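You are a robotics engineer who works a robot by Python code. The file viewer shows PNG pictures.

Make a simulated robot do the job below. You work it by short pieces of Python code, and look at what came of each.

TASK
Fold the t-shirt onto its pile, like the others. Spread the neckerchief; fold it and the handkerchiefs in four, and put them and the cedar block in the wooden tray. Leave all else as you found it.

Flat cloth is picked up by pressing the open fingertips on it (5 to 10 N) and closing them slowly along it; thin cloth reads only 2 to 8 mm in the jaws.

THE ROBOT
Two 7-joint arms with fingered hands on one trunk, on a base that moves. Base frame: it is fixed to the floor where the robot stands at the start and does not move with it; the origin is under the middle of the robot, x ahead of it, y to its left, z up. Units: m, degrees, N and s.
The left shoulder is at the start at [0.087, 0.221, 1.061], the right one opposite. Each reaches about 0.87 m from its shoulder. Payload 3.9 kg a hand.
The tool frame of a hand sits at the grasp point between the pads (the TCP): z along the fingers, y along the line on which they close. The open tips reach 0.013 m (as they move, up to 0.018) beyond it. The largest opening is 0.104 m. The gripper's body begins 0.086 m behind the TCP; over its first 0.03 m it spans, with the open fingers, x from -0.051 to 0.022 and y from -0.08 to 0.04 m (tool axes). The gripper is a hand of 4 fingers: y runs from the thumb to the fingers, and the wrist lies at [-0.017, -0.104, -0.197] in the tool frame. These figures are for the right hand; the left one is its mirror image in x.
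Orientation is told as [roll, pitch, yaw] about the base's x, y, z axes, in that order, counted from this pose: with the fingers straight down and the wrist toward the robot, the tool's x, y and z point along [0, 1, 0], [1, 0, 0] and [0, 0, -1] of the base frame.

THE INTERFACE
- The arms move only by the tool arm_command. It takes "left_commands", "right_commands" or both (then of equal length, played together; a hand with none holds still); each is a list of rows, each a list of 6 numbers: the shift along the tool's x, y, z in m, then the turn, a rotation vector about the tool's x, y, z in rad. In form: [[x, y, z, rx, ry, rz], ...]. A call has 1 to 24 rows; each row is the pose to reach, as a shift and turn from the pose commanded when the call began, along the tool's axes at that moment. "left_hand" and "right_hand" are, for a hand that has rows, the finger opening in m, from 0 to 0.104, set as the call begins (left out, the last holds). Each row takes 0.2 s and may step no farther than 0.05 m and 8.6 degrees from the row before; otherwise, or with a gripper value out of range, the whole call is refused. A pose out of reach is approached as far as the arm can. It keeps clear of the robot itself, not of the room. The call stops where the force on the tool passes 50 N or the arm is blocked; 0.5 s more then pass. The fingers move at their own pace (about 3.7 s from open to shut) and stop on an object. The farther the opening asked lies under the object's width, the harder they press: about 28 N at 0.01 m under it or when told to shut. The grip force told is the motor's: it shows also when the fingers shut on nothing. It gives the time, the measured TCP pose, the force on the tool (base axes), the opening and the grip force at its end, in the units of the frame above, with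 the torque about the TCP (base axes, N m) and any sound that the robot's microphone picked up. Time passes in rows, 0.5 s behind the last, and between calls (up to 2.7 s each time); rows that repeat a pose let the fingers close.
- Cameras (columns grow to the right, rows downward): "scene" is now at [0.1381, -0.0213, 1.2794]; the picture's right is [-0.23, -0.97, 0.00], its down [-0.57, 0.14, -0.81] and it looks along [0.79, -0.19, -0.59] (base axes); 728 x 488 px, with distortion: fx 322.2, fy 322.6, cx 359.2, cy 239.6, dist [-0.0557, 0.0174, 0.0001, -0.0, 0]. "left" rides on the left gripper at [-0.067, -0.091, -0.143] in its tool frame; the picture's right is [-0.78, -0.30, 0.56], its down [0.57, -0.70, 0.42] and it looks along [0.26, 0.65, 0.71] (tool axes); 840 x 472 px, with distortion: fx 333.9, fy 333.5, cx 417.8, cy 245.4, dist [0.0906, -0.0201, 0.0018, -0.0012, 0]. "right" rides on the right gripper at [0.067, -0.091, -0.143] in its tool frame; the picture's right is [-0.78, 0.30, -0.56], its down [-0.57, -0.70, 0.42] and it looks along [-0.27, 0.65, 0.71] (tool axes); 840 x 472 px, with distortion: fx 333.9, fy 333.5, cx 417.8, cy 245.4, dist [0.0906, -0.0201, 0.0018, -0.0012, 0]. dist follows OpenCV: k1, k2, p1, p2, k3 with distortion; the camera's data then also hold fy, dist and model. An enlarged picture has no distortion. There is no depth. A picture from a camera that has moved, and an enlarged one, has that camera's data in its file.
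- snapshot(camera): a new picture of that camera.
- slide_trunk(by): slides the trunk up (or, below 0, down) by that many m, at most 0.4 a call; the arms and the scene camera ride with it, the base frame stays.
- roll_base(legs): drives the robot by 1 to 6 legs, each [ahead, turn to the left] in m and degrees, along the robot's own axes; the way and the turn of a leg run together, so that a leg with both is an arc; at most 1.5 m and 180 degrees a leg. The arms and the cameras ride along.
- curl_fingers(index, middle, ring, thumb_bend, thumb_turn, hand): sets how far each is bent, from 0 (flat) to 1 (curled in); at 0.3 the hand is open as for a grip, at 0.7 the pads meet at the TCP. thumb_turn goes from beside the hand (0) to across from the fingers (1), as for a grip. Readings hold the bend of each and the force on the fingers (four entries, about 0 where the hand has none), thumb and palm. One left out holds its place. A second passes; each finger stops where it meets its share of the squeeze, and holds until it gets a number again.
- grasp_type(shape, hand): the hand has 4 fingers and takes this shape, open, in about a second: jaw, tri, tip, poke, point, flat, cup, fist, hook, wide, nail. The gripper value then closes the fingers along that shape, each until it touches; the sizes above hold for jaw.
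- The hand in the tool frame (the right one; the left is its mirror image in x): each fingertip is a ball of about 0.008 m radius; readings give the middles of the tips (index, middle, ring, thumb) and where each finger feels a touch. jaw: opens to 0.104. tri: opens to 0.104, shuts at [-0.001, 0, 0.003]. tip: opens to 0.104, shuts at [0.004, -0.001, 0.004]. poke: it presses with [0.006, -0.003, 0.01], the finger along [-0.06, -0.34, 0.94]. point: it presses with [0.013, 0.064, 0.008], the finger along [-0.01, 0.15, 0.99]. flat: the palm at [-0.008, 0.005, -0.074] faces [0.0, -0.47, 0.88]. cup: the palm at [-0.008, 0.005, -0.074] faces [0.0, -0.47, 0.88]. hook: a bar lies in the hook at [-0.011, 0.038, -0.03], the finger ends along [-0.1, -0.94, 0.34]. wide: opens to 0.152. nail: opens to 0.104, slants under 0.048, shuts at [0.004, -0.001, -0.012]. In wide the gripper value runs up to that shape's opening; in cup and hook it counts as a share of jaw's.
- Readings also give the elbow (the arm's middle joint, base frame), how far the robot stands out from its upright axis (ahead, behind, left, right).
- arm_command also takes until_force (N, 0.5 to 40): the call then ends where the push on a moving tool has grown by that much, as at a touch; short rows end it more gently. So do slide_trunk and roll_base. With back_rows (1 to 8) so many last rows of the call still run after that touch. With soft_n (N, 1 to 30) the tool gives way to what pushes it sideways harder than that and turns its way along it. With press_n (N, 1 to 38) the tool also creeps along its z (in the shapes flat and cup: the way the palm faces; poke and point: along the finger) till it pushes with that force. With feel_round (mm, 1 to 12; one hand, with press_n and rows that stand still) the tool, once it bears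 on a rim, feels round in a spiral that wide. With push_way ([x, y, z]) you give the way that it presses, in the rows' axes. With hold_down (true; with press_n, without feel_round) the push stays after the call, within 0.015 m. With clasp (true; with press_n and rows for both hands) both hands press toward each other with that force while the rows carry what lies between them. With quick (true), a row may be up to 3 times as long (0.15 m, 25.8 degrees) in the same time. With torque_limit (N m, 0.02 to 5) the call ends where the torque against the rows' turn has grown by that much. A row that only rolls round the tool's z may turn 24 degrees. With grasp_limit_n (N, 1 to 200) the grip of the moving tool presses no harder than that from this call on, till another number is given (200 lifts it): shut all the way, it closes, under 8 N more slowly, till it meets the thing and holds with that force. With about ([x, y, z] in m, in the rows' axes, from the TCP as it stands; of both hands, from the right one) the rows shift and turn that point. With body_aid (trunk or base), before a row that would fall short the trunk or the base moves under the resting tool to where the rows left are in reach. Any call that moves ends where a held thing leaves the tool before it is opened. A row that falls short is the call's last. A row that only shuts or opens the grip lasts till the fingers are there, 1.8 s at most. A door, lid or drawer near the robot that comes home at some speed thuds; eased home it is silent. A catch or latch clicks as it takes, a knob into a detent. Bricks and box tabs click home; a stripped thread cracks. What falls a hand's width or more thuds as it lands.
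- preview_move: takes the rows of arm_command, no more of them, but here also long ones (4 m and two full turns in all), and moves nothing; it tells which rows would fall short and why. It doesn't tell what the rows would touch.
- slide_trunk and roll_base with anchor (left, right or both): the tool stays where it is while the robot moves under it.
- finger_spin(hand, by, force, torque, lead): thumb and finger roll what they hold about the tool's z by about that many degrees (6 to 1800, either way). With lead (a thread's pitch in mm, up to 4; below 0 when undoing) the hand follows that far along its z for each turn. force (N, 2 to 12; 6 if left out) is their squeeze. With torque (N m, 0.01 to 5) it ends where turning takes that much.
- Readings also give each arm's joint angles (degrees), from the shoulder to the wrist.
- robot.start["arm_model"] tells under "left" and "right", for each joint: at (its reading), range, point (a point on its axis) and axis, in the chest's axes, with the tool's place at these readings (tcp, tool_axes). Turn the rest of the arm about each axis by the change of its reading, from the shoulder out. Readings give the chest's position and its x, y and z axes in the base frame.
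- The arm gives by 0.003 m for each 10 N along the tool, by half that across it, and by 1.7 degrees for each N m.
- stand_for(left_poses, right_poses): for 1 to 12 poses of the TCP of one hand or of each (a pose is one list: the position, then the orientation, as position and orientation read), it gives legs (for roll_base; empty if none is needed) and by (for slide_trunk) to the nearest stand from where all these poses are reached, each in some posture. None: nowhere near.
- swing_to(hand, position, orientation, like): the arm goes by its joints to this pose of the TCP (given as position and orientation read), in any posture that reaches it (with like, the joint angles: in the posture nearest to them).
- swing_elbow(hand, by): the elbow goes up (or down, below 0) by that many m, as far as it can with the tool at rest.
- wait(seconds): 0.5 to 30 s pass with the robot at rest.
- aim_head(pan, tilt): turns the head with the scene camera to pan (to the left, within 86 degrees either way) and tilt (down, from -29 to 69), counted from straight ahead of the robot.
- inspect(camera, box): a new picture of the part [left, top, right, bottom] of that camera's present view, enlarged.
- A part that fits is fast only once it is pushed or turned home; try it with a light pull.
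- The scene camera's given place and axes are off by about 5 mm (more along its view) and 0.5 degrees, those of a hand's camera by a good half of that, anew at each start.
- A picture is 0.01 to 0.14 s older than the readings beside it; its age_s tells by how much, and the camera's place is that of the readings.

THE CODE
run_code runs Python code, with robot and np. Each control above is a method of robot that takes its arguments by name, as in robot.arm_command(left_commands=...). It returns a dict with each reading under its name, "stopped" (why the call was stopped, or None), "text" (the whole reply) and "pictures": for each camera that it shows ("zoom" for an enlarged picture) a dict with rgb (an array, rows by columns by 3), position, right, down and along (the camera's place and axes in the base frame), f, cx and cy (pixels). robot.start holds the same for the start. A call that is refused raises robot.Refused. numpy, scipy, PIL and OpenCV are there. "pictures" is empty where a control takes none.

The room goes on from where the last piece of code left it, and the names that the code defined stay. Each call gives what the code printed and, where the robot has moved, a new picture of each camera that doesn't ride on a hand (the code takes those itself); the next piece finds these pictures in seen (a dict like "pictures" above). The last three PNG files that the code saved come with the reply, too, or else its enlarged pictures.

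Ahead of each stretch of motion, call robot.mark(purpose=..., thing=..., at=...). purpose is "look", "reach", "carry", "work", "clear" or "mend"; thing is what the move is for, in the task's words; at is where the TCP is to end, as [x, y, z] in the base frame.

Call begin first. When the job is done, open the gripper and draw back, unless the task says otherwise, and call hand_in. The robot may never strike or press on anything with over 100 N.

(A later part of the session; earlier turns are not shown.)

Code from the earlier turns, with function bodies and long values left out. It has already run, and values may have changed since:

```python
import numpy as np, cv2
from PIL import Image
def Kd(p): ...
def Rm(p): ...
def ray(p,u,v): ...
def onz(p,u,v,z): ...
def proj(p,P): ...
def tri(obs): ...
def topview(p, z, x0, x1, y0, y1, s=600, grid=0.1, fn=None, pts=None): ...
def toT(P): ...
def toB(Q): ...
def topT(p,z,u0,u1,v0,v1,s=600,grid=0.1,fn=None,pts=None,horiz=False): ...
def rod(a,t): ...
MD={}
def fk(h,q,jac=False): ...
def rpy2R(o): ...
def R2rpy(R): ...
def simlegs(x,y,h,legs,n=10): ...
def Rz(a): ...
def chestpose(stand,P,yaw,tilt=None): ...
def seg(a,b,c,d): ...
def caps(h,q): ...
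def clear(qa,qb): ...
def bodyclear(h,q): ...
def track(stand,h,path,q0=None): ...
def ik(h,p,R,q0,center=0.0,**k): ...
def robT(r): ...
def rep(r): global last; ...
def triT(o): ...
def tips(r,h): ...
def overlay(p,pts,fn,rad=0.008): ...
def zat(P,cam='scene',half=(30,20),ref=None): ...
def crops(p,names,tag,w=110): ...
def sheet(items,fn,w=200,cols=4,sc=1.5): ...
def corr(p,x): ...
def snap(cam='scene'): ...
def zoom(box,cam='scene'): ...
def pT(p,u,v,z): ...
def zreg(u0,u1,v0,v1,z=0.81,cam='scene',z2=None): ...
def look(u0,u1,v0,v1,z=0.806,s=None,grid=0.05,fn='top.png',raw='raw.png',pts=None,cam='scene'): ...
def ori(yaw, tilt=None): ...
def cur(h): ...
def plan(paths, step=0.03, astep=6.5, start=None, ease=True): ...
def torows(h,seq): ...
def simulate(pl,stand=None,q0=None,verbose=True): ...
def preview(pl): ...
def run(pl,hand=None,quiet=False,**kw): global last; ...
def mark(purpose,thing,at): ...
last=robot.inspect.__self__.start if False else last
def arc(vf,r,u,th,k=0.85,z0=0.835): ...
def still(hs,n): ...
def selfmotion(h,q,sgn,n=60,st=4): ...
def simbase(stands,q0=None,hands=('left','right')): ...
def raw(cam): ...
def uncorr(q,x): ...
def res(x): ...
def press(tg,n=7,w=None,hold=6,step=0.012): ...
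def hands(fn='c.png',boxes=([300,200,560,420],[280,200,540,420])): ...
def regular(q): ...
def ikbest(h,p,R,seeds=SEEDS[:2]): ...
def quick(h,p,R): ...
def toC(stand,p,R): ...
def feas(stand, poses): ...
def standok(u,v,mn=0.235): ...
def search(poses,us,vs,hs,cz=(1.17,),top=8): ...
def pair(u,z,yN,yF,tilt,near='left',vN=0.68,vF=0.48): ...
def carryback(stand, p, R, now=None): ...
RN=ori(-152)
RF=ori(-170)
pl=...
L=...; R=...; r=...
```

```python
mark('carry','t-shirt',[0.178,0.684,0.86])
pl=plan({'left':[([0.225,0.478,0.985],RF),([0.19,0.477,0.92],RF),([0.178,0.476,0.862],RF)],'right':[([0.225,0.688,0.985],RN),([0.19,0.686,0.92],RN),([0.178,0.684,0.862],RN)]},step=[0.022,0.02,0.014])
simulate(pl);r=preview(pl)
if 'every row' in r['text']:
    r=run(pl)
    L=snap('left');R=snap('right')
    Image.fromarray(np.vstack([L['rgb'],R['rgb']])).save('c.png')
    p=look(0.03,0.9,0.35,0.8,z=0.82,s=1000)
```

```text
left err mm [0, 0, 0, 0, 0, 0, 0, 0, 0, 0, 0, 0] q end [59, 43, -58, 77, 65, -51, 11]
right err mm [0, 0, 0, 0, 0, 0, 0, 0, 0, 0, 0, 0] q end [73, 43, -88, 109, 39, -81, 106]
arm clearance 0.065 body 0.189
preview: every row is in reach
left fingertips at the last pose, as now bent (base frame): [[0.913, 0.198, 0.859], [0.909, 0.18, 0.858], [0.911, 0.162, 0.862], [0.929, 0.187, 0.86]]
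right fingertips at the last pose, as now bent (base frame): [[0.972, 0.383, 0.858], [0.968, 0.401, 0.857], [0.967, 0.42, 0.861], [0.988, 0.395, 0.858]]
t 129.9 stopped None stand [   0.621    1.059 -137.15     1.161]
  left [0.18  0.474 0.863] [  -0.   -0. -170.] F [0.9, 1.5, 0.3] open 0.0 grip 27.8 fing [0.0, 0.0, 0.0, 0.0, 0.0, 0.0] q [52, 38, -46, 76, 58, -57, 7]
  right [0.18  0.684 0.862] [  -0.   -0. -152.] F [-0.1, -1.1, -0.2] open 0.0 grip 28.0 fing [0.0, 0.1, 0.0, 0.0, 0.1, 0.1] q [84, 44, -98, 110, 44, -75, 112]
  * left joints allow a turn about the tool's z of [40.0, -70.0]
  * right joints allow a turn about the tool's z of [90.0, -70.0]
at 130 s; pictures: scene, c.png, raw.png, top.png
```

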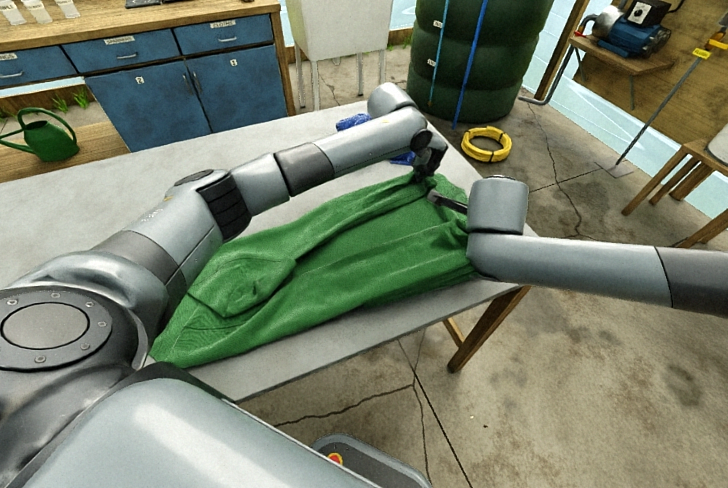

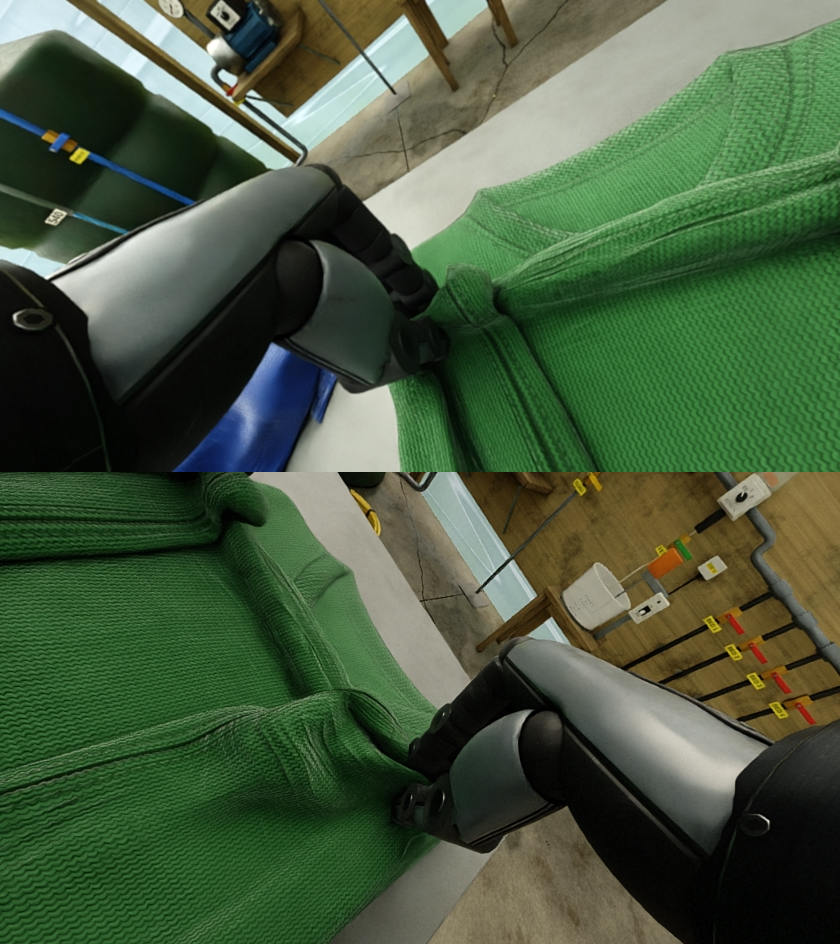

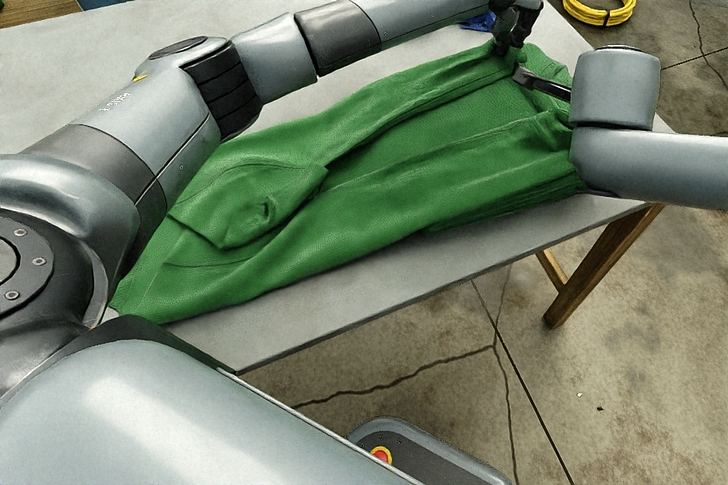

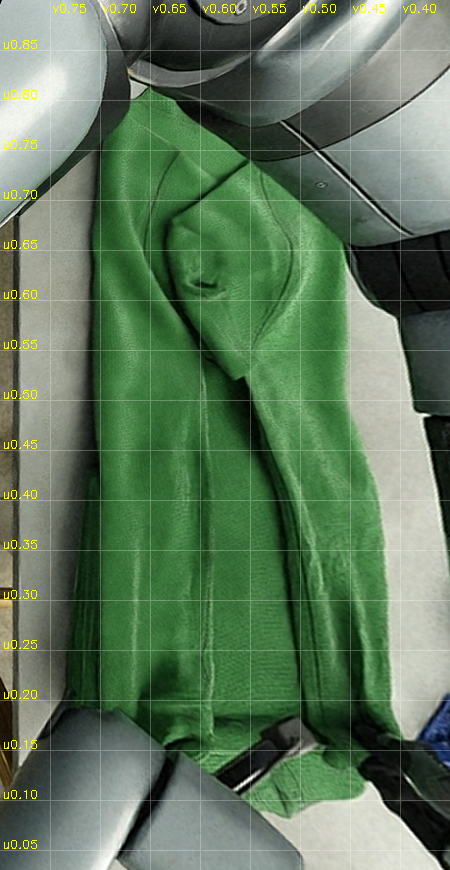

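```python
mark('clear','t-shirt',[0.155,0.682,0.85])
r=run(plan({'left':[([0.18,0.477,0.853],RF)],'right':[([0.18,0.683,0.853],RN)]},step=0.005))
pl=plan({'left':[([0.156,0.474,0.851],RF)],'right':[([0.158,0.673,0.851],RN)]},step=0.003)
r=run(pl,hand=0.05,press_n=1.5)
L=snap('left');R=snap('right')
Image.fromarray(np.vstack([L['rgb'],R['rgb']])).save('c.png')
p=look(0.03,0.9,0.35,0.8,z=0.82,s=1000)
```

```text
t 131.0 stopped None stand [   0.621    1.059 -137.15     1.161]
  left [0.18  0.477 0.854] [   0.    0. -170.] F [0.4, 0.5, 1.5] open 0.0 grip 28.2 fing [0.0, 0.1, 0.1, 0.1, 0.0, 0.0] q [52, 37, -47, 76, 57, -56, 7]
  right [0.18  0.683 0.854] [   0.    0. -152.] F [-0.1, -0.4, 0.3] open 0.0 grip 28.8 fing [0.0, 0.0, 0.0, 0.0, 0.0, 0.0] q [83, 43, -99, 109, 44, -74, 113]
  * left joints allow a turn about the tool's z of [40.0, -60.0]
  * right joints allow a turn about the tool's z of [80.0, -70.0]
t 133.3 stopped None stand [   0.621    1.059 -137.15     1.161]
  left [0.156 0.474 0.849] [  -0.   -0. -170.] F [0.8, -0.1, 0.4] open 0.0504 grip 0.1 fing [0.0, 0.0, 0.0, 0.1, 0.0, 0.0] q [56, 33, -48, 68, 58, -54, 4]
  right [0.159 0.673 0.848] [   0.    0. -152.] F [0.8, 0.7, 0.3] open 0.0508 grip 0.1 fing [0.1, 0.1, 0.0, 0.0, 0.0, 0.0] q [82, 42, -98, 104, 44, -71, 110]
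  * left joints allow a turn about the tool's z of [30.0, -50.0]
  * right joints allow a turn about the tool's z of [70.0, -60.0]
at 134 s; pictures: scene, c.png, raw.png, top.png
```

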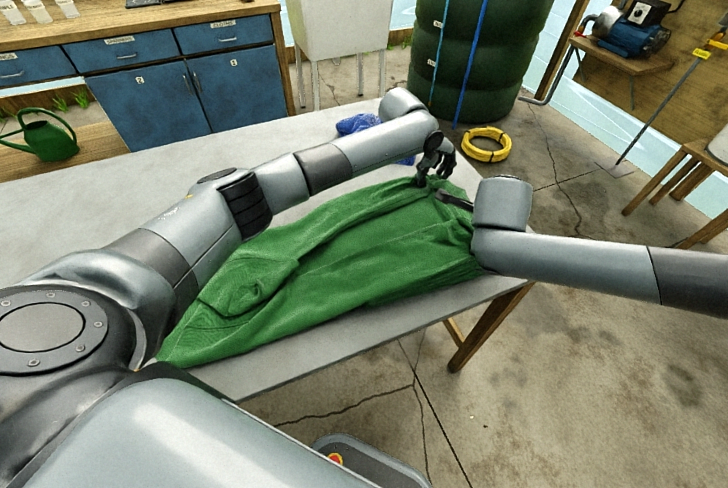

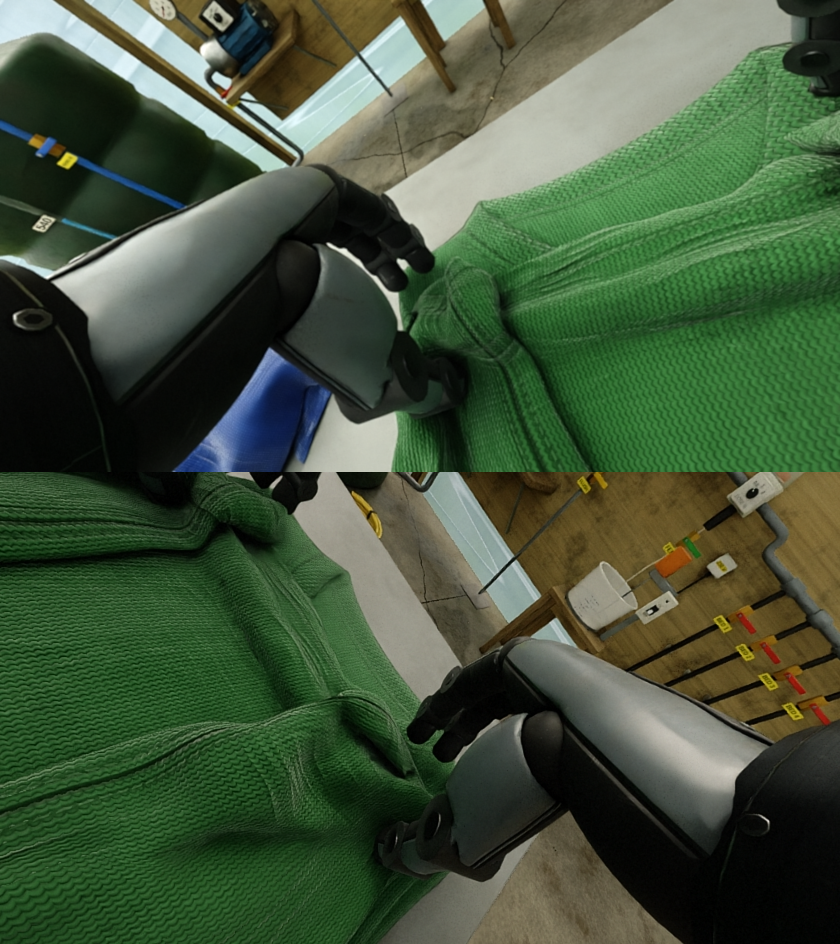

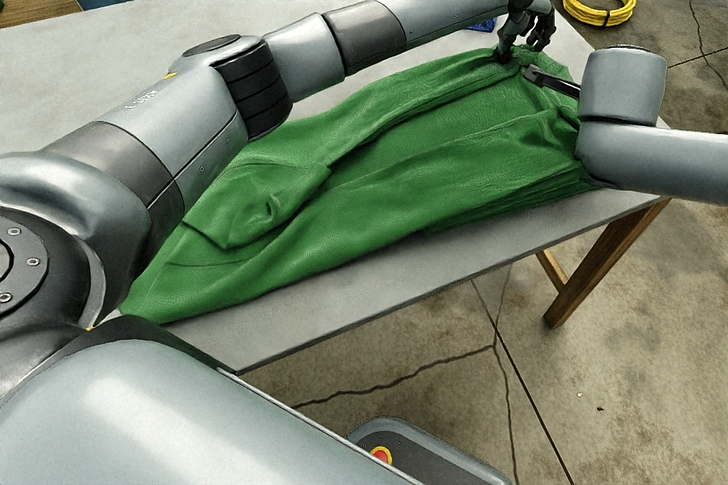

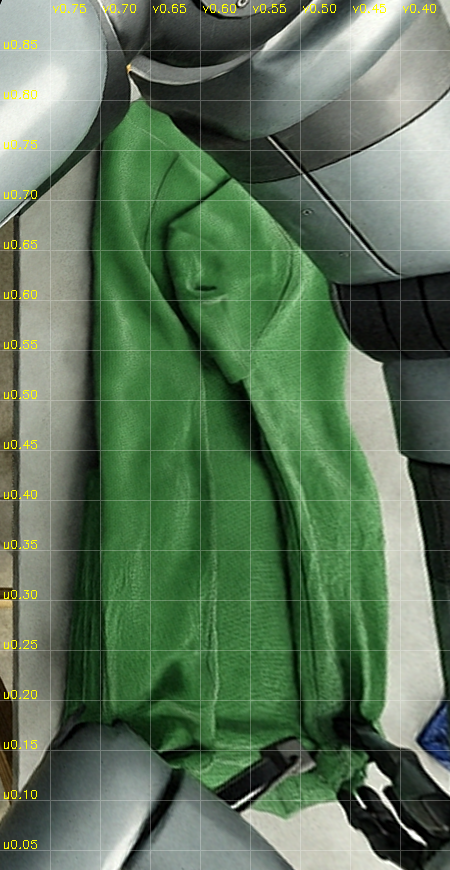

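```python
p=zreg(0.52,0.74,0.5,0.68,z=0.82);Image.fromarray(p['rgb']).save('raw.png')
im=p['rgb'].astype(float);g=im[...,1];g=np.clip((g-np.percentile(g,1))/(np.percentile(g,99.5)-np.percentile(g,1)),0,1)*255
Image.fromarray(g.astype(np.uint8)).save('g.png')
for yN_,yF_ in((-150,-170),(-135,-160),(-135,-180)):
    ps=[pair(0.745,0.815,yN_,yF_,0,'right',0.672,0.483),pair(0.60,0.97,yN_,yF_,0,'right',0.675,0.48),pair(0.45,1.09,yN_,yF_,5,'right',0.675,0.48)]
    o=search(ps,[0.621,0.66,0.70],[1.059,1.10,1.14],range(-130,-79,5),cz=(1.161,))
    print(yN_,yF_,[tuple(float(x) for x in a[:4]) for a in o[:14]])
```

```text
-150 -170 [(0.051, 0.7, 1.06, -110.0), (0.051, 0.7, 1.06, -115.0), (0.051, 0.7, 1.06, -120.0), (0.051, 0.7, 1.06, -125.0), (0.047, 0.7, 1.1, -120.0), (0.046, 0.7, 1.1, -115.0), (0.046, 0.66, 1.06, -115.0), (0.045, 0.66, 1.06, -110.0), (0.043, 0.7, 1.1, -110.0), (0.04, 0.7, 1.1, -105.0), (0.036, 0.66, 1.1, -115.0), (0.034, 0.7, 1.14, -115.0), (0.034, 0.66, 1.1, -110.0), (0.033, 0.62, 1.06, -105.0)]
-135 -160 [(0.066, 0.7, 1.1, -125.0), (0.066, 0.7, 1.06, -115.0), (0.059, 0.66, 1.1, -120.0), (0.058, 0.7, 1.1, -120.0), (0.057, 0.7, 1.1, -115.0), (0.057, 0.7, 1.06, -120.0), (0.057, 0.66, 1.06, -115.0), (0.054, 0.7, 1.1, -110.0), (0.05, 0.7, 1.1, -105.0), (0.049, 0.7, 1.14, -115.0), (0.048, 0.66, 1.06, -120.0), (0.047, 0.7, 1.14, -120.0), (0.046, 0.66, 1.1, -115.0), (0.044, 0.66, 1.1, -110.0)]
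-135 -180 [(0.072, 0.7, 1.06, -115.0), (0.071, 0.7, 1.1, -125.0), (0.069, 0.7, 1.1, -120.0), (0.068, 0.7, 1.1, -115.0), (0.065, 0.7, 1.1, -110.0), (0.064, 0.66, 1.06, -115.0), (0.059, 0.66, 1.1, -120.0), (0.057, 0.7, 1.06, -120.0), (0.055, 0.66, 1.1, -115.0), (0.055, 0.66, 1.06, -120.0), (0.054, 0.7, 1.14, -120.0), (0.054, 0.62, 1.06, -110.0), (0.053, 0.66, 1.1, -110.0), (0.052, 0.7, 1.14, -115.0)]
at 134 s; pictures: raw.png, g.png
```

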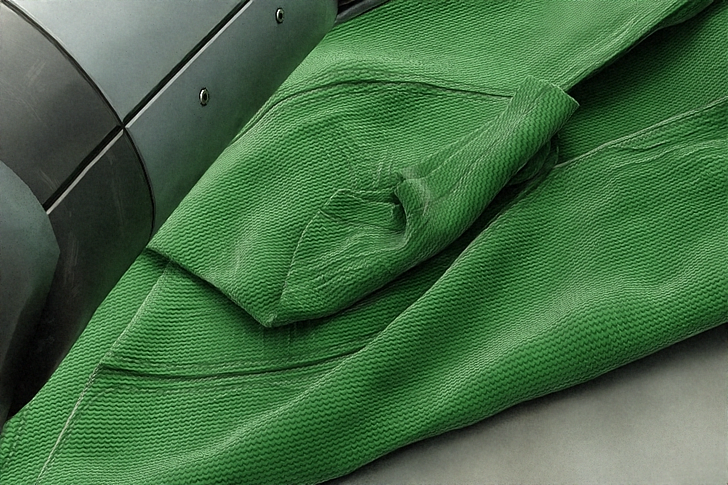

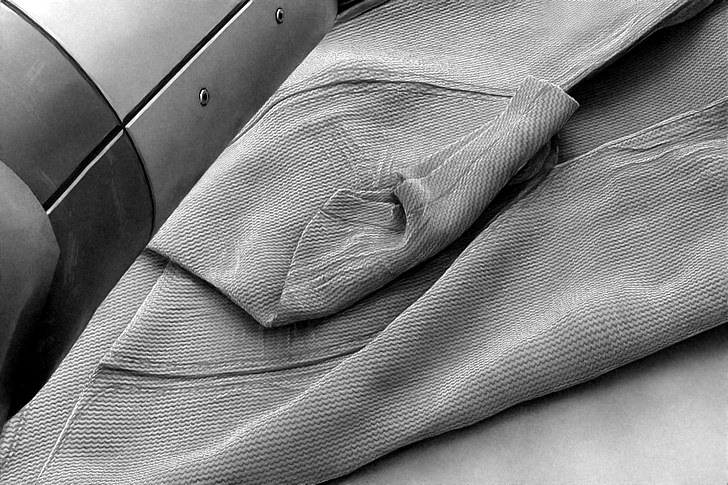

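```python
RN=ori(-143);RF=ori(-175)
def simseq(steps,stand=None,q=None,pose=None):
    stand=np.array(robT(last) if stand is None else stand,float)
    q=q or {h:np.array(last[h+'_joint angles'],float) for h in('left','right')}
    pose=pose or {h:cur(h) for h in('left','right')}
    for s in steps:
        if s[0]=='arm':
            pl=plan(s[1],start=pose,step=0.04,astep=8);Q,E,c,b=simulate(pl,stand=stand,q0=q,verbose=False)
            q={h:Q[h][-1] for h in Q};pose=dict(pose);pose.update({h:pl[h][-1] for h in pl})
            e=max(max(E[h]) for h in E);QQ={h:np.array(Q[h]) for h in Q}
        else:
            P=simlegs(*stand[:3],s[1],n=6);e=0;c=b=9;QQ={h:[] for h in q};dz=s[3] if len(s)>3 else 0;z0=stand[3]
            anch=s[2] if len(s)>2 else ()
            old=stand.copy()
            for k,x in enumerate(P):
                stand=np.r_[x,z0+dz*k/(len(P)-1)]
                for h in q:
                    if h in anch: q[h],ee,aa=ik(h,*toC(stand,*pose[h]),q[h]);e=max(e,ee+0.003*aa)
                    QQ[h].append(q[h]);b=min(b,bodyclear(h,q[h]))
                c=min(c,clear(q['left'],q['right']))
            pose={h:(pose[h] if h in anch else carryback(old,*pose[h],now=stand)) for h in pose};QQ={h:np.array(QQ[h]) for h in QQ}
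        mg=min((np.minimum(QQ[h]-MD[h]['rng'][:,0],MD[h]['rng'][:,1]-QQ[h])).min() for h in QQ)
        print(s[0],'stand',stand.round(2),'err %.3f clr %.3f body %.3f jm %.0f'%(e,c,b,mg),'q2max',[int(QQ[h][:,1].max()) for h in QQ],[q[h].round().astype(int).tolist() for h in q])
    return stand,q,pose
def P2(u,z,tl=0,vN=0.673,vF=0.485): return {'left':(np.array([u,vF,z]),ori(-175,[0,-tl,0])),'right':(np.array([u,vN,z]),ori(-143,[0,-tl,0]))}
def W(*ps): return {h:[p[h] for p in ps] for h in ps[0]}
for back,turn,fw,t2 in((-0.06,20,0.12,-27),(-0.06,24,0.12,-30),(-0.08,20,0.13,-27),(-0.03,24,0.09,-30)):
    print(back,turn,fw,t2)
    simseq([('arm',W(P2(0.17,0.90),P2(0.35,0.92))),('base',[[back,0],[0,turn]]),('arm',W(P2(0.745,0.88))),('arm',W(P2(0.745,0.816))),
      ('arm',W(P2(0.68,0.91),P2(0.56,1.02),P2(0.43,1.08))),('base',[[fw,t2]],('left','right')),('arm',W(P2(0.30,1.01,5),P2(0.18,0.875,12),P2(0.09,0.865,-10)))])
```

```text
-0.06 20 0.12 -27
arm stand [   0.62    1.06 -137.15    1.16] err 0.000 clr 0.062 body 0.175 jm 24 q2max [77, 46] [[42, 77, -46, 114, 78, -50, 8], [97, 30, -97, 120, 55, -84, 123]]
base stand [   0.66    1.1  -117.15    1.16] err 0.000 clr 0.068 body 0.175 jm 24 q2max [77, 30] [[42, 77, -46, 114, 78, -50, 8], [97, 30, -97, 120, 55, -84, 123]]
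arm stand [   0.66    1.1  -117.15    1.16] err 0.000 clr 0.051 body 0.084 jm 8 q2max [79, 22] [[7, 77, -9, 109, 100, -62, -40], [118, -15, -96, 85, 86, -87, 148]]
arm stand [   0.66    1.1  -117.15    1.16] err 0.000 clr 0.052 body 0.086 jm 4 q2max [73, -17] [[7, 70, -15, 105, 94, -59, -44], [101, -19, -100, 79, 72, -91, 148]]
arm stand [   0.66    1.1  -117.15    1.16] err 0.000 clr 0.057 body 0.096 jm 10 q2max [75, 53] [[80, 54, -56, 89, 96, -67, -6], [123, 54, -97, 128, 86, -86, 122]]
base stand [   0.59    1.01 -144.15    1.16] err 0.000 clr 0.068 body 0.041 jm 7 q2max [130, 53] [[73, 130, -63, 137, 122, -49, -6], [132, 25, -82, 123, 91, -83, 126]]
arm stand [   0.59    1.01 -144.15    1.16] err 0.000 clr 0.068 body 0.075 jm 9 q2max [121, 43] [[51, 49, -57, 87, 56, -40, 20], [65, 41, -82, 106, 24, -77, 88]]
-0.06 24 0.12 -30
arm stand [   0.62    1.06 -137.15    1.16] err 0.000 clr 0.062 body 0.175 jm 24 q2max [77, 46] [[42, 77, -46, 114, 78, -50, 8], [97, 30, -97, 120, 55, -84, 123]]
base stand [   0.66    1.1  -113.15    1.16] err 0.000 clr 0.068 body 0.175 jm 24 q2max [77, 30] [[42, 77, -46, 114, 78, -50, 8], [97, 30, -97, 120, 55, -84, 123]]
arm stand [   0.66    1.1  -113.15    1.16] err 0.000 clr 0.051 body 0.099 jm 12 q2max [78, 22] [[19, 75, -20, 107, 99, -63, -40], [117, -11, -97, 89, 87, -87, 151]]
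arm stand [   0.66    1.1  -113.15    1.16] err 0.000 clr 0.052 body 0.102 jm 8 q2max [71, -13] [[16, 68, -23, 103, 94, -60, -44], [101, -15, -101, 83, 74, -91, 151]]
arm stand [   0.66    1.1  -113.15    1.16] err 0.000 clr 0.056 body 0.108 jm 13 q2max [71, 58] [[82, 47, -57, 84, 96, -68, -8], [123, 59, -98, 131, 86, -87, 124]]
base stand [   0.59    1.01 -143.15    1.16] err 0.000 clr 0.068 body 0.045 jm 7 q2max [128, 58] [[67, 128, -57, 137, 123, -47, -5], [131, 27, -82, 125, 91, -83, 126]]
arm stand [   0.59    1.01 -143.15    1.16] err 0.000 clr 0.068 body 0.079 jm 10 q2max [119, 45] [[52, 47, -57, 86, 56, -40, 20], [64, 43, -82, 108, 23, -77, 88]]
-0.08 20 0.13 -27
arm stand [   0.62    1.06 -137.15    1.16] err 0.000 clr 0.062 body 0.175 jm 24 q2max [77, 46] [[42, 77, -46, 114, 78, -50, 8], [97, 30, -97, 120, 55, -84, 123]]
base stand [   0.68    1.11 -117.15    1.16] err 0.000 clr 0.068 body 0.175 jm 24 q2max [77, 30] [[42, 77, -46, 114, 78, -50, 8], [97, 30, -97, 120, 55, -84, 123]]
arm stand [   0.68    1.11 -117.15    1.16] err 0.000 clr 0.052 body 0.098 jm 10 q2max [79, 21] [[14, 76, -15, 106, 99, -62, -40], [116, -13, -97, 86, 84, -87, 147]]
arm stand [   0.68    1.11 -117.15    1.16] err 0.000 clr 0.053 body 0.100 jm 6 q2max [72, -15] [[12, 69, -19, 102, 94, -60, -44], [99, -17, -100, 79, 71, -91, 146]]
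arm stand [   0.68    1.11 -117.15    1.16] err 0.000 clr 0.057 body 0.110 jm 12 q2max [73, 53] [[81, 50, -56, 83, 96, -68, -9], [121, 54, -97, 125, 84, -85, 120]]
base stand [   0.6     1.02 -144.15    1.16] err 0.000 clr 0.068 body 0.051 jm 9 q2max [128, 53] [[70, 128, -60, 135, 122, -48, -6], [131, 25, -82, 122, 90, -82, 124]]
arm stand [   0.6     1.02 -144.15    1.16] err 0.000 clr 0.068 body 0.085 jm 11 q2max [119, 43] [[52, 48, -56, 84, 57, -40, 18], [65, 41, -82, 104, 24, -76, 87]]
-0.03 24 0.09 -30
arm stand [   0.62    1.06 -137.15    1.16] err 0.000 clr 0.062 body 0.175 jm 24 q2max [77, 46] [[42, 77, -46, 114, 78, -50, 8], [97, 30, -97, 120, 55, -84, 123]]
base stand [   0.64    1.08 -113.15    1.16] err 0.000 clr 0.068 body 0.175 jm 24 q2max [77, 30] [[42, 77, -46, 114, 78, -50, 8], [97, 30, -97, 120, 55, -84, 123]]
arm stand [   0.64    1.08 -113.15    1.16] err 0.000 clr 0.050 body 0.078 jm 9 q2max [79, 23] [[10, 77, -12, 111, 100, -63, -41], [120, -14, -96, 88, 90, -87, 153]]
arm stand [   0.64    1.08 -113.15    1.16] err 0.000 clr 0.051 body 0.081 jm 4 q2max [73, -16] [[9, 71, -17, 107, 94, -59, -45], [103, -19, -100, 82, 76, -92, 153]]
arm stand [   0.64    1.08 -113.15    1.16] err 0.000 clr 0.056 body 0.090 jm 10 q2max [74, 57] [[80, 53, -57, 93, 96, -67, -5], [126, 57, -97, 134, 89, -87, 128]]
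base stand [   0.59    1.01 -143.15    1.16] err 0.000 clr 0.068 body 0.044 jm 7 q2max [128, 57] [[69, 128, -59, 137, 123, -48, -6], [132, 26, -82, 124, 92, -83, 126]]
arm stand [   0.59    1.01 -143.15    1.16] err 0.000 clr 0.068 body 0.078 jm 10 q2max [119, 45] [[52, 48, -57, 86, 56, -40, 19], [64, 43, -82, 107, 23, -77, 88]]
at 134 s; pictures: none, as the robot has not moved
```

```python
mark('reach','t-shirt',[0.745,0.673,0.83])
r=run(plan(W(P2(0.165,0.895),P2(0.35,0.92)),step=[0.02,0.04]),quiet=True)
r=robot.roll_base(legs=[[-0.075,0],[0,22]]);rep(r)
pl=plan(W(P2(0.60,0.91),P2(0.76,0.885)),step=[0.042,0.032]);simulate(pl);r=preview(pl)
if 'every row' in r['text']:
    r=run(pl)
    L=snap('left');R=snap('right')
    Image.fromarray(np.vstack([L['rgb'],R['rgb']])).save('c.png')
    a=topT(L,0.808,0.55,0.87,0.38,0.76,s=1400,grid=0.05);b=topT(R,0.808,0.55,0.87,0.38,0.76,s=1400,grid=0.05)
    Image.fromarray(np.hstack([a,b])).save('top.png')
```

```text
t 139.2 stopped None stand [   0.674    1.109 -115.35     1.161]
  left [0.642 0.476 0.92 ] [  -0.    0. -153.] F [0.2, -0.1, -0.2] open 0.05 grip 0.0 fing [0.0, 0.1, 0.0, 0.0, 0.1, 0.1] q [30, 67, -29, 113, 71, -61, 5]
  right [0.57  0.65  0.919] [  -0.   -0. -121.] F [-0.1, 0.6, -0.2] open 0.05 grip 0.0 fing [0.1, 0.0, 0.0, 0.0, 0.0, 0.0] q [91, 30, -92, 120, 51, -88, 119]
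left err mm [0, 0, 0, 0, 0, 0, 0, 0, 0, 0] q end [14, 77, -15, 106, 101, -63, -42]
right err mm [0, 0, 0, 0, 0, 0, 0, 0, 0, 0] q end [118, -14, -96, 84, 87, -87, 147]
arm clearance 0.047 body 0.094
preview: right hand would fall short: row 10 (row 10: the arm would meet the robot's body; short by 0.019 m and 0.0 degrees; no clear posture reaches the last pose from here; it does with the tool turned by [-6.0, -14.0, 0.0] degrees about the base axes; with body_aid the robot looks for a place from which the rows are in reach)
left fingertips at the last pose, as now bent (base frame): [[1.441, 0.051, 0.881], [1.437, 0.031, 0.881], [1.433, 0.01, 0.885], [1.504, 0.028, 0.882]]
right fingertips at the last pose, as now bent (base frame): [[1.499, 0.194, 0.881], [1.491, 0.213, 0.881], [1.484, 0.233, 0.885], [1.557, 0.226, 0.882]]
at 139 s; pictures: scene
```

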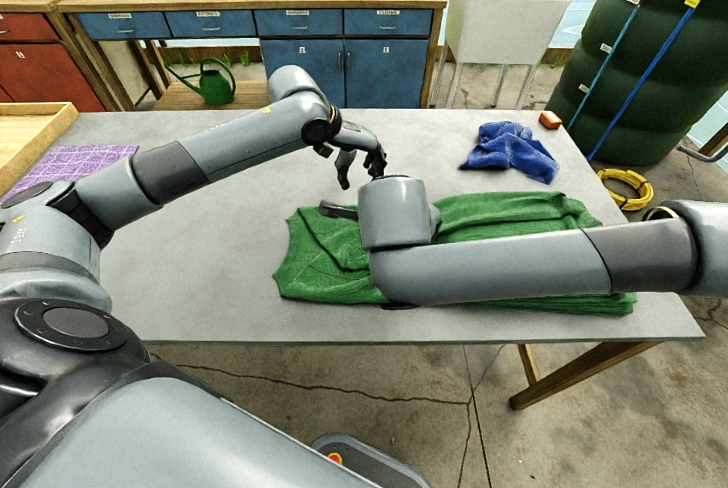

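```python
p=look(0.62,0.86,0.4,0.75,z=0.806,s=2400,grid=0.025)
for yr in(-143,-130):
  for ur in(0.73,0.74):
    pl=plan({'left':[([0.68,0.48,0.90],RF),([0.735,0.485,0.84],RF),([0.735,0.485,0.812],RF)],'right':[([0.66,0.66,0.90],ori(yr)),([ur,0.673,0.84],ori(yr)),([ur,0.673,0.812],ori(yr))]},step=0.025)
    print(yr,ur,len(pl['left']));r=robot.preview_move(**{h+'_commands':torows(h,pl[h]) for h in pl});print(r['text'].split('\n')[0][:250])
```

```text
-143 0.73 9
every row is in reach
-143 0.74 9
every row is in reach
-130 0.73 9
every row is in reach
-130 0.74 9
every row is in reach
at 139 s; pictures: scene, raw.png, top.png
```

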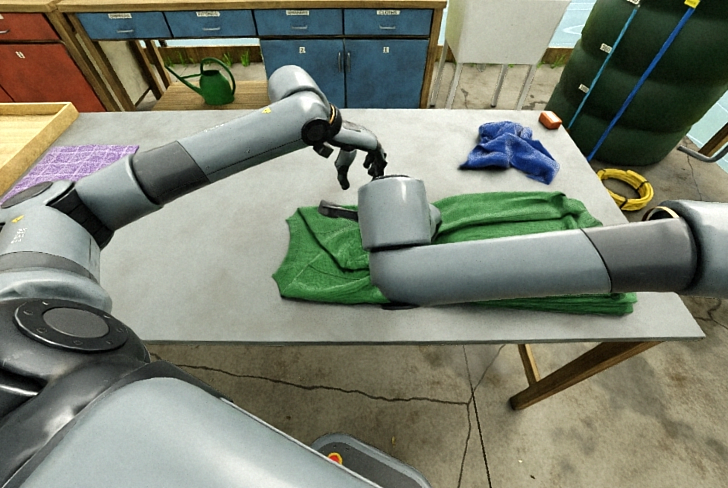

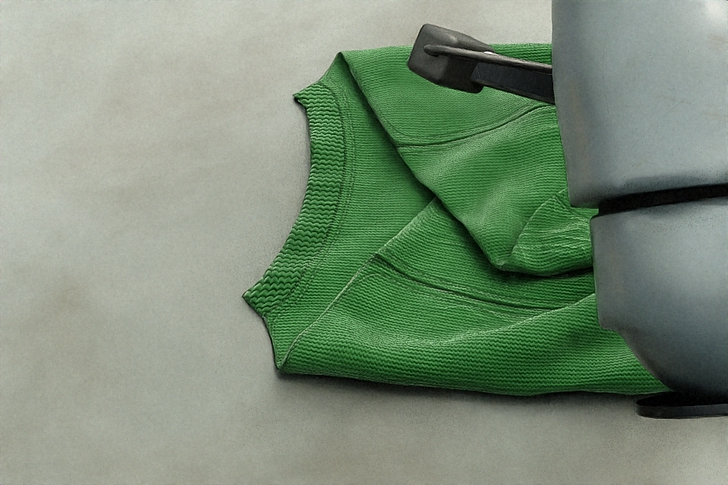

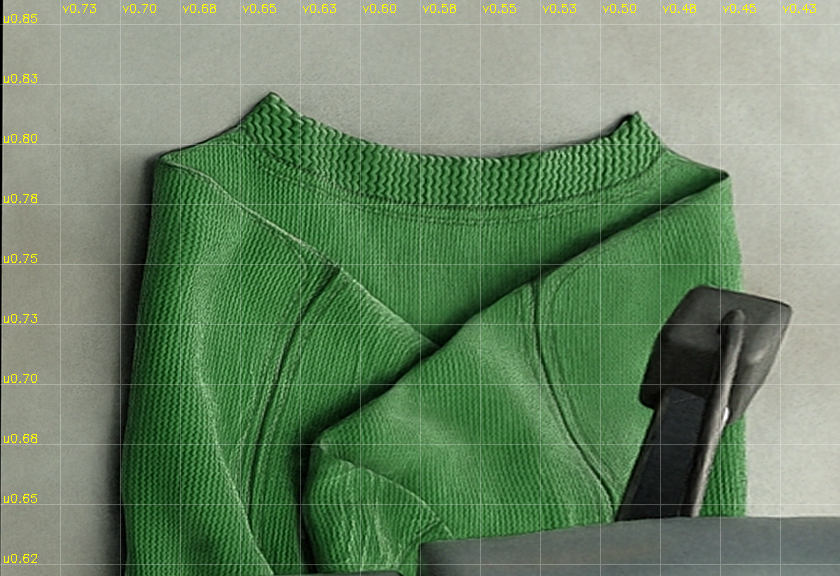

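```python
def grip_from_outer(P,yaw,w,outer='thumb'):
    d=np.array([np.cos(np.radians(yaw)),np.sin(np.radians(yaw))])*(w/2+0.008)
    return np.array(P)+d if outer=='thumb' else np.array(P)-d
for yr in(-160,-150,-140,-130):
    g=grip_from_outer([0.791,0.67],yr,0.05);f=grip_from_outer([0.787,0.468],-178,0.05)
    pl=plan({'left':[([0.70,0.47,0.89],ori(-170)),([*f,0.84],ori(-178)),([*f,0.812],ori(-178))],'right':[([0.68,0.655,0.89],ori(yr)),([*g,0.84],ori(yr)),([*g,0.812],ori(yr))]},step=0.025)
    print(yr,g,len(pl['left']));r=robot.preview_move(**{h+'_commands':torows(h,pl[h]) for h in pl});print(r['text'].split('\n')[0][:330])
```

```text
-160 [0.75999014 0.65871334] 11
right hand would fall short: row 8, 9, 10, 11 (row 8: the arm would meet the robot's body; short by 0.019 m and 0.0 degrees; no clear posture reaches the last pose from here; it does with the tool turned by [-10.0, -11.0, 0.0] degrees about the base axes; with body_aid the robot looks for a place from which the rows are in reach
-150 [0.76242116 0.6535    ] 10
right hand would fall short: row 7, 8, 9, 10 (row 7: the arm would meet the robot's body; short by 0.018 m and 0.0 degrees; no clear posture reaches the last pose from here; it does with the tool turned by [-8.0, -13.0, 0.0] degrees about the base axes; with body_aid the robot looks for a place from which the rows are in reach)
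-140 [0.76572053 0.64878801] 10
right hand would fall short: row 8, 9, 10 (row 8: the arm would meet the robot's body; short by 0.022 m and 0.0 degrees; no clear posture reaches the last pose from here; it does with the tool turned by [6.0, -14.0, 0.0] degrees about the base axes; with body_aid the robot looks for a place from which the rows are in reach)
-130 [0.76978801 0.64472053] 10
right hand would fall short: row 8, 9, 10 (row 8: the arm would meet the robot's body; short by 0.012 m and 0.0 degrees; no clear posture reaches the last pose from here; it does with the tool turned by [8.0, -13.0, 0.0] degrees about the base axes; with body_aid the robot looks for a place from which the rows are in reach)
at 139 s; pictures: scene
```

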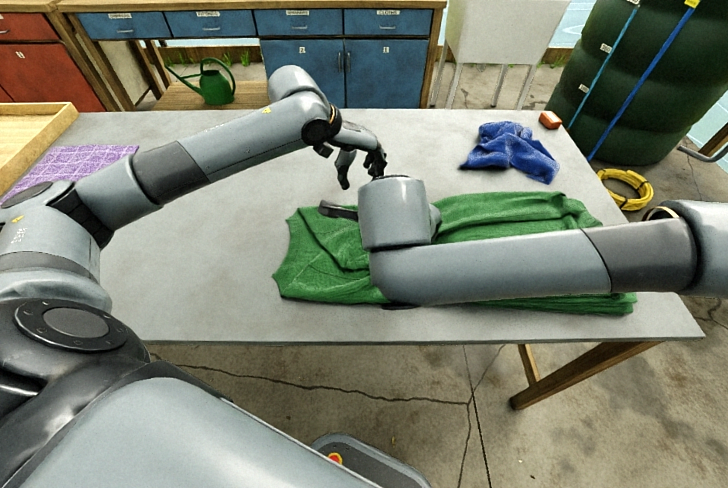

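```python
RN=ori(-155);RF=ori(-178)
gN=grip_from_outer([0.791,0.671],-155,0.05);gF=grip_from_outer([0.787,0.467],-178,0.05);print(gN,gF)
def P2(u,z,tl=0,vN=0.664,vF=0.474): return {'left':(np.array([u-0.005,vF,z]),ori(-178,[0,-tl,0])),'right':(np.array([u,vN,z]),ori(-155,[0,-tl,0]))}
_=simseq([('base',[[0,7]]),('arm',{'left':[([*gF,0.85],RF)],'right':[([*gN,0.85],RN)]}),('arm',{'left':[([*gF,0.815],RF)],'right':[([*gN,0.815],RN)]}),
      ('arm',W(P2(0.69,0.91),P2(0.57,1.02),P2(0.44,1.09))),('base',[[0.09,-33]],('left','right')),('arm',W(P2(0.30,1.01,5,0.672,0.482),P2(0.185,0.875,10,0.675,0.485),P2(0.09,0.865,-10,0.675,0.485)))])
mark('reach','t-shirt',[*gN,0.815])
r=robot.roll_base(legs=[[0,7]]);rep(r)
pl=plan({'left':[([0.745,0.468,0.885],ori(-170)),([*gF,0.84],RF)],'right':[([0.735,0.657,0.885],ori(-146)),([*gN,0.84],RN)]},step=0.022);simulate(pl);r=preview(pl)
if 'every row' in r['text']:
    r=run(pl,hand=0.05)
    L=snap('left');R=snap('right')
    Image.fromarray(np.vstack([L['rgb'],R['rgb']])).save('c.png')
    a=topT(L,0.806,0.65,0.87,0.38,0.76,s=1400,grid=0.05,pts=toT(tips(r,'left')));b=topT(R,0.806,0.65,0.87,0.38,0.76,s=1400,grid=0.05,pts=toT(tips(r,'right')))
    Image.fromarray(np.hstack([a,b])).save('top.png')
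```

```text
[0.76109184 0.6570536 ] [0.7540201  0.46584832]
base stand [   0.67    1.11 -108.35    1.16] err 0.000 clr 0.068 body 0.174 jm 24 q2max [66, 29] [[30, 67, -29, 113, 71, -61, 5], [91, 30, -92, 120, 51, -88, 119]]
arm stand [   0.67    1.11 -108.35    1.16] err 0.000 clr 0.031 body 0.130 jm 9 q2max [70, 22] [[35, 64, -34, 93, 98, -66, -49], [109, -14, -100, 76, 90, -92, 156]]
arm stand [   0.67    1.11 -108.35    1.16] err 0.000 clr 0.034 body 0.132 jm 7 q2max [60, -16] [[33, 61, -35, 90, 96, -64, -51], [100, -16, -101, 72, 83, -93, 156]]
arm stand [   0.67    1.11 -108.35    1.16] err 0.000 clr 0.036 body 0.134 jm 13 q2max [63, 58] [[88, 34, -56, 66, 98, -72, -20], [128, 58, -103, 127, 95, -91, 132]]
base stand [   0.62    1.04 -141.35    1.16] err 0.000 clr 0.051 body 0.094 jm 17 q2max [114, 58] [[52, 115, -39, 123, 121, -53, -9], [134, 23, -86, 113, 98, -86, 129]]
arm stand [   0.62    1.04 -141.35    1.16] err 0.000 clr 0.051 body 0.122 jm 23 q2max [101, 41] [[59, 35, -54, 66, 67, -41, 0], [69, 40, -85, 98, 28, -80, 98]]
t 140.6 stopped None stand [   0.681    1.106 -108.25     1.161]
  left [0.719 0.477 0.92 ] [  -0.   -0. -146.] F [0.2, 0.0, 0.0] open 0.05 grip 0.1 fing [0.0, 0.0, 0.0, 0.1, 0.1, 0.0] q [30, 67, -29, 113, 71, -62, 5]
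  right [0.628 0.641 0.918] [  -0.   -0. -114.] F [-0.2, 0.6, -0.5] open 0.05 grip 0.0 fing [0.0, 0.0, 0.1, 0.1, 0.0, 0.0] q [91, 30, -92, 120, 51, -88, 119]
left err mm [0, 0, 0, 0, 0, 0, 0, 0] q end [35, 63, -35, 93, 97, -65, -48]
right err mm [0, 0, 0, 0, 0, 0, 0, 0] q end [108, -13, -101, 78, 89, -91, 157]
arm clearance 0.034 body 0.135
preview: every row is in reach
left fingertips at the last pose, as now bent (base frame): [[1.431, 0.036, 0.836], [1.425, 0.016, 0.836], [1.42, -0.005, 0.84], [1.492, 0.01, 0.837]]
right fingertips at the last pose, as now bent (base frame): [[1.491, 0.184, 0.836], [1.487, 0.205, 0.836], [1.484, 0.226, 0.84], [1.554, 0.204, 0.837]]
t 143.8 stopped None stand [   0.681    1.106 -108.15     1.161]
  left [0.753 0.466 0.841] [  -0.   -0. -178.] F [0.0, -0.1, -0.5] open 0.05 grip 0.0 fing [0.0, 0.1, 0.0, 0.1, 0.0, 0.1] q [32, 60, -29, 92, 93, -68, -48]
  right [0.76  0.656 0.84 ] [   0.   -0. -155.] F [-0.2, 0.3, -0.3] open 0.05 grip 0.0 fing [0.1, 0.0, 0.1, 0.0, 0.0, 0.1] q [86, -13, -90, 75, 64, -108, 152]
  * left joints allow a turn about the tool's z of [40.0, -20.0]
  * right joints allow a turn about the tool's z of [0.0, -140.0]
at 144 s; pictures: scene, c.png, top.png
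```

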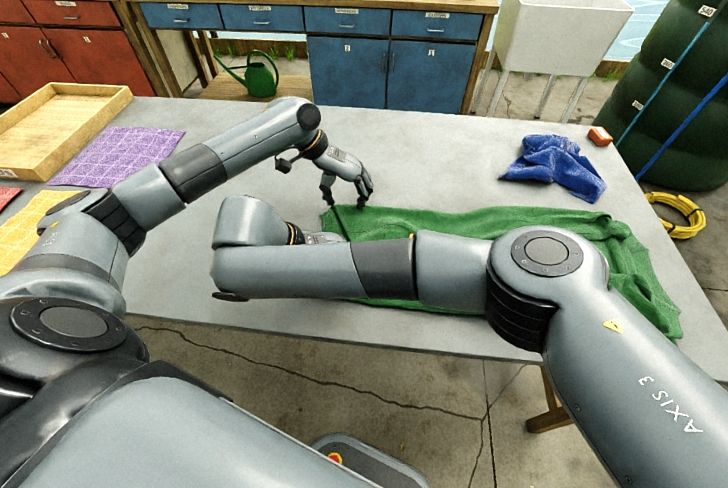

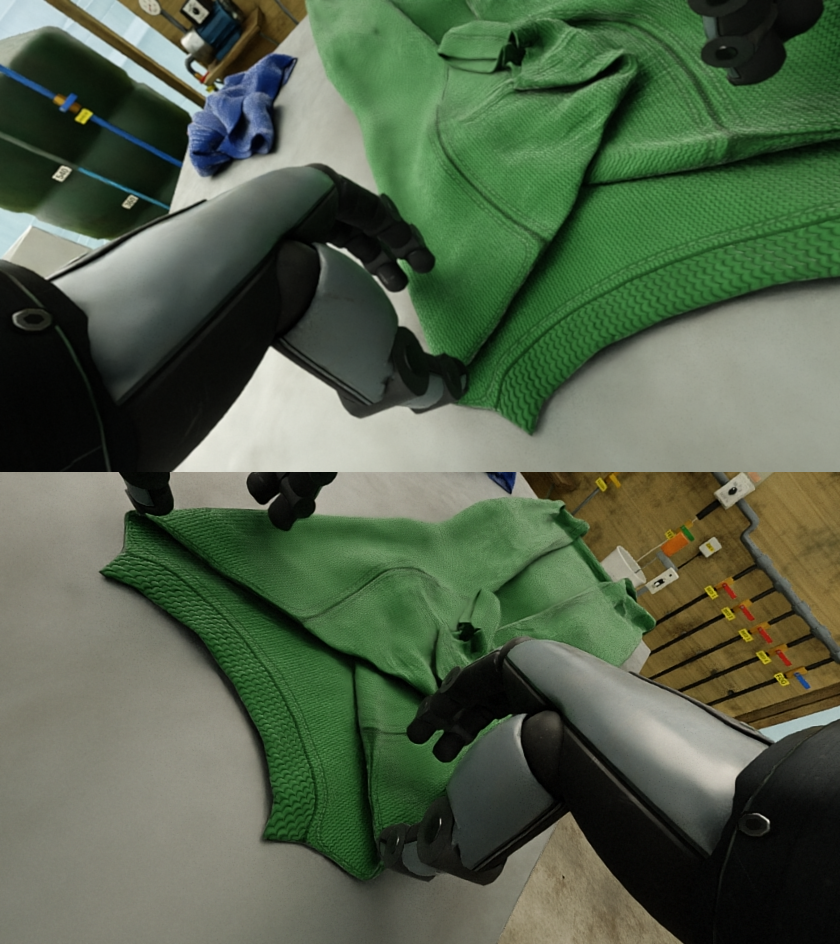

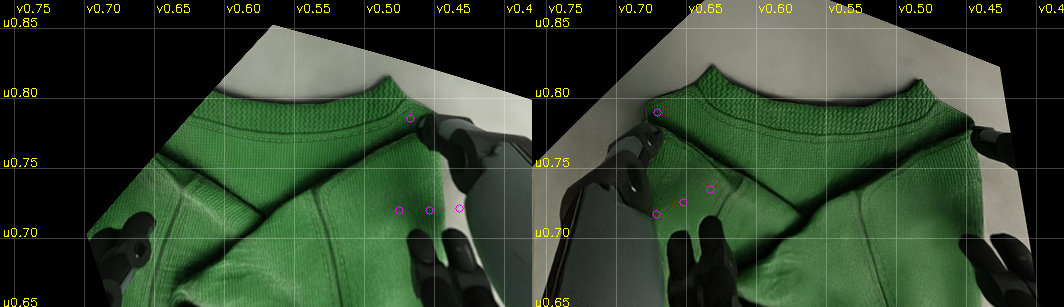

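```python
def pinch(hs,w,n=7,inner='fingers',keep=1.0):
    # close under press while the inner digit stays where it is
    k=max(3,int(round(w/0.028/0.2)));args={}
    for h in hs:
        s={'fingers':1,'thumb':-1,None:0}[inner[h] if isinstance(inner,dict) else inner]*keep*w/2
        args[h+'_commands']=[[0,s*min(1,(i+1)/k),0,0,0,0] for i in range(k+2)];args[h+'_hand']=0.0
    r=robot.arm_command(**args,press_n=n);rep(r)
    for h in hs: t=np.array(r[h+'_fingertips']);print('   gap',h,round((t[0,1]+t[1,1])/2-t[3,1],4))
    return r
r=run(plan({'left':[([0.757,0.469,0.823],RF)],'right':[([0.762,0.656,0.822],RN)]},step=0.009),quiet=True)
r=robot.arm_command(**still(['left','right'],6),press_n=7);rep(r)
if abs(r['right_wrist_force'][2])>4 and abs(r['left_wrist_force'][2])>4:
    mark('work','t-shirt',[0.74,0.65,0.815])
    r=pinch(['left','right'],0.05)
    hands('b.png')
```

```text
t 146.4 stopped None stand [   0.681    1.106 -108.15     1.16 ]
  left [0.755 0.467 0.818] [   0.   -0. -178.] F [0.4, 0.7, 5.8] open 0.05 grip 0.1 fing [0.1, 0.0, 0.0, 0.0, 0.0, 0.1] q [31, 58, -30, 90, 93, -67, -51]
  right [0.76  0.656 0.819] [   0.   -0. -155.] F [-0.5, 0.4, 0.2] open 0.05 grip 0.0 fing [0.0, 0.1, 0.1, 0.0, 0.0, 0.0] q [82, -14, -91, 72, 60, -108, 151]
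  * left_mean force [0.07, 0.08, 2.06]
  * right_mean force [-0.31, 0.33, -0.39]
  * left joints allow a turn about the tool's z of [40.0, -20.0]
  * right joints allow a turn about the tool's z of [0.0, -150.0]
at 146 s; pictures: scene
```

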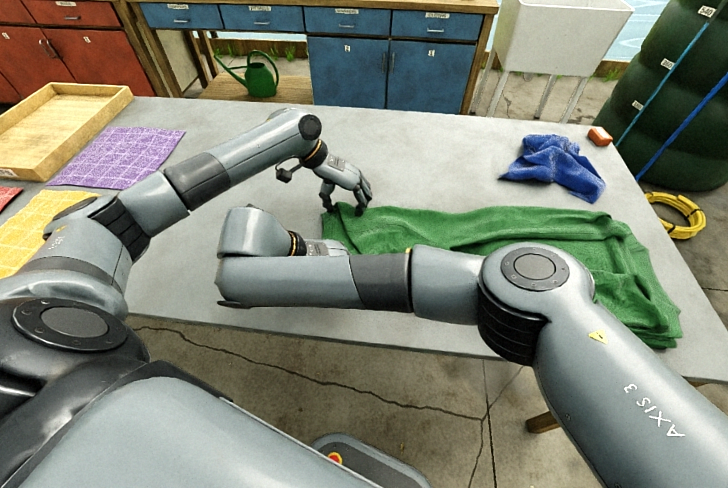

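```python
print(last['text'])
for du in(0,-0.004,-0.008):
    pl=plan({'right':[([0.76+du,0.656,0.805],RN)]},step=0.005);r=robot.preview_move(right_commands=torows('right',pl['right']));print(du,r['text'].split('\n')[0][:300])
hands('b.png')
```

```text
clock: 146.4
left_position: [1.463, 0.0186, 0.8178]
left_orientation: [0.1, -0.2, 165.1]
left_wrist_force: [0.4, 0.7, 5.8]
left_mean force: [0.07, 0.08, 2.06]
left_ft_torque: [0.08, 0.15, -0.04]
left_opening: 0.05
left_grasp_force: 0.1
left_shape: jaw
left_bend: [0.51, 0.51, 0.51, 0.53, 1.0]
left_finger forces: [0.1, 0.0, 0.0, 0.0, 0.0, 0.1]
left_fingertips: [[-0.0097, 0.032, 0.0039], [0.0108, 0.0331, 0.0029], [0.0324, 0.0331, -0.0001], [0.0001, -0.0328, 0.0024]]
left_joint angles: [30.9, 58.1, -30.2, 90.2, 92.7, -67.1, -50.9]
left_elbow: [1.813, 0.2202, 1.0408]
right_position: [1.5219, 0.1983, 0.8188]
right_orientation: [0.0, -0.1, -171.6]
right_wrist_force: [-0.5, 0.4, 0.2]
right_mean force: [-0.31, 0.33, -0.39]
right_ft_torque: [-0.06, -0.07, 0.05]
right_opening: 0.05
right_grasp_force: 0.0
right_shape: jaw
right_bend: [0.5, 0.51, 0.51, 0.51, 1.0]
right_finger forces: [0.0, 0.1, 0.1, 0.0, 0.0, 0.0]
right_fingertips: [[0.0105, 0.0328, 0.0037], [-0.0108, 0.0333, 0.0035], [-0.0318, 0.0329, -0.0001], [-0.0002, -0.0333, 0.003]]
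right_joint angles: [81.7, -14.5, -90.6, 72.4, 60.2, -107.5, 151.0]
right_elbow: [1.3422, 0.427, 1.0921]
left joints allow a turn about the tool's z of: [40.0, -20.0]
right joints allow a turn about the tool's z of: [0.0, -150.0]
trunk travel left (down, up): [-0.614, 0.326]
robot x, y, heading: [1.5752, 0.652, -124.8]
stands out: [0.65, 0.24, 0.52, 0.3]
chest position: [1.5721, 0.6556, 1.1601]
chest axes: [[-0.5708, -0.8211, 0.0005], [0.8211, -0.5708, 0.0002], [0.0001, 0.0005, 1.0]]
head pan, tilt: [25.0, 52.1]
0 right hand would fall short: row 2, 3 (row 2: the arm would meet the robot's body; short by 0.004 m and 0.0 degrees; the last pose is in reach with the trunk moved by -0.05 m; with body_aid the robot looks for a place from which the rows are in reach)
-0.004 every row is in reach
-0.008 every row is in reach
at 146 s; pictures: scene, b.png
```

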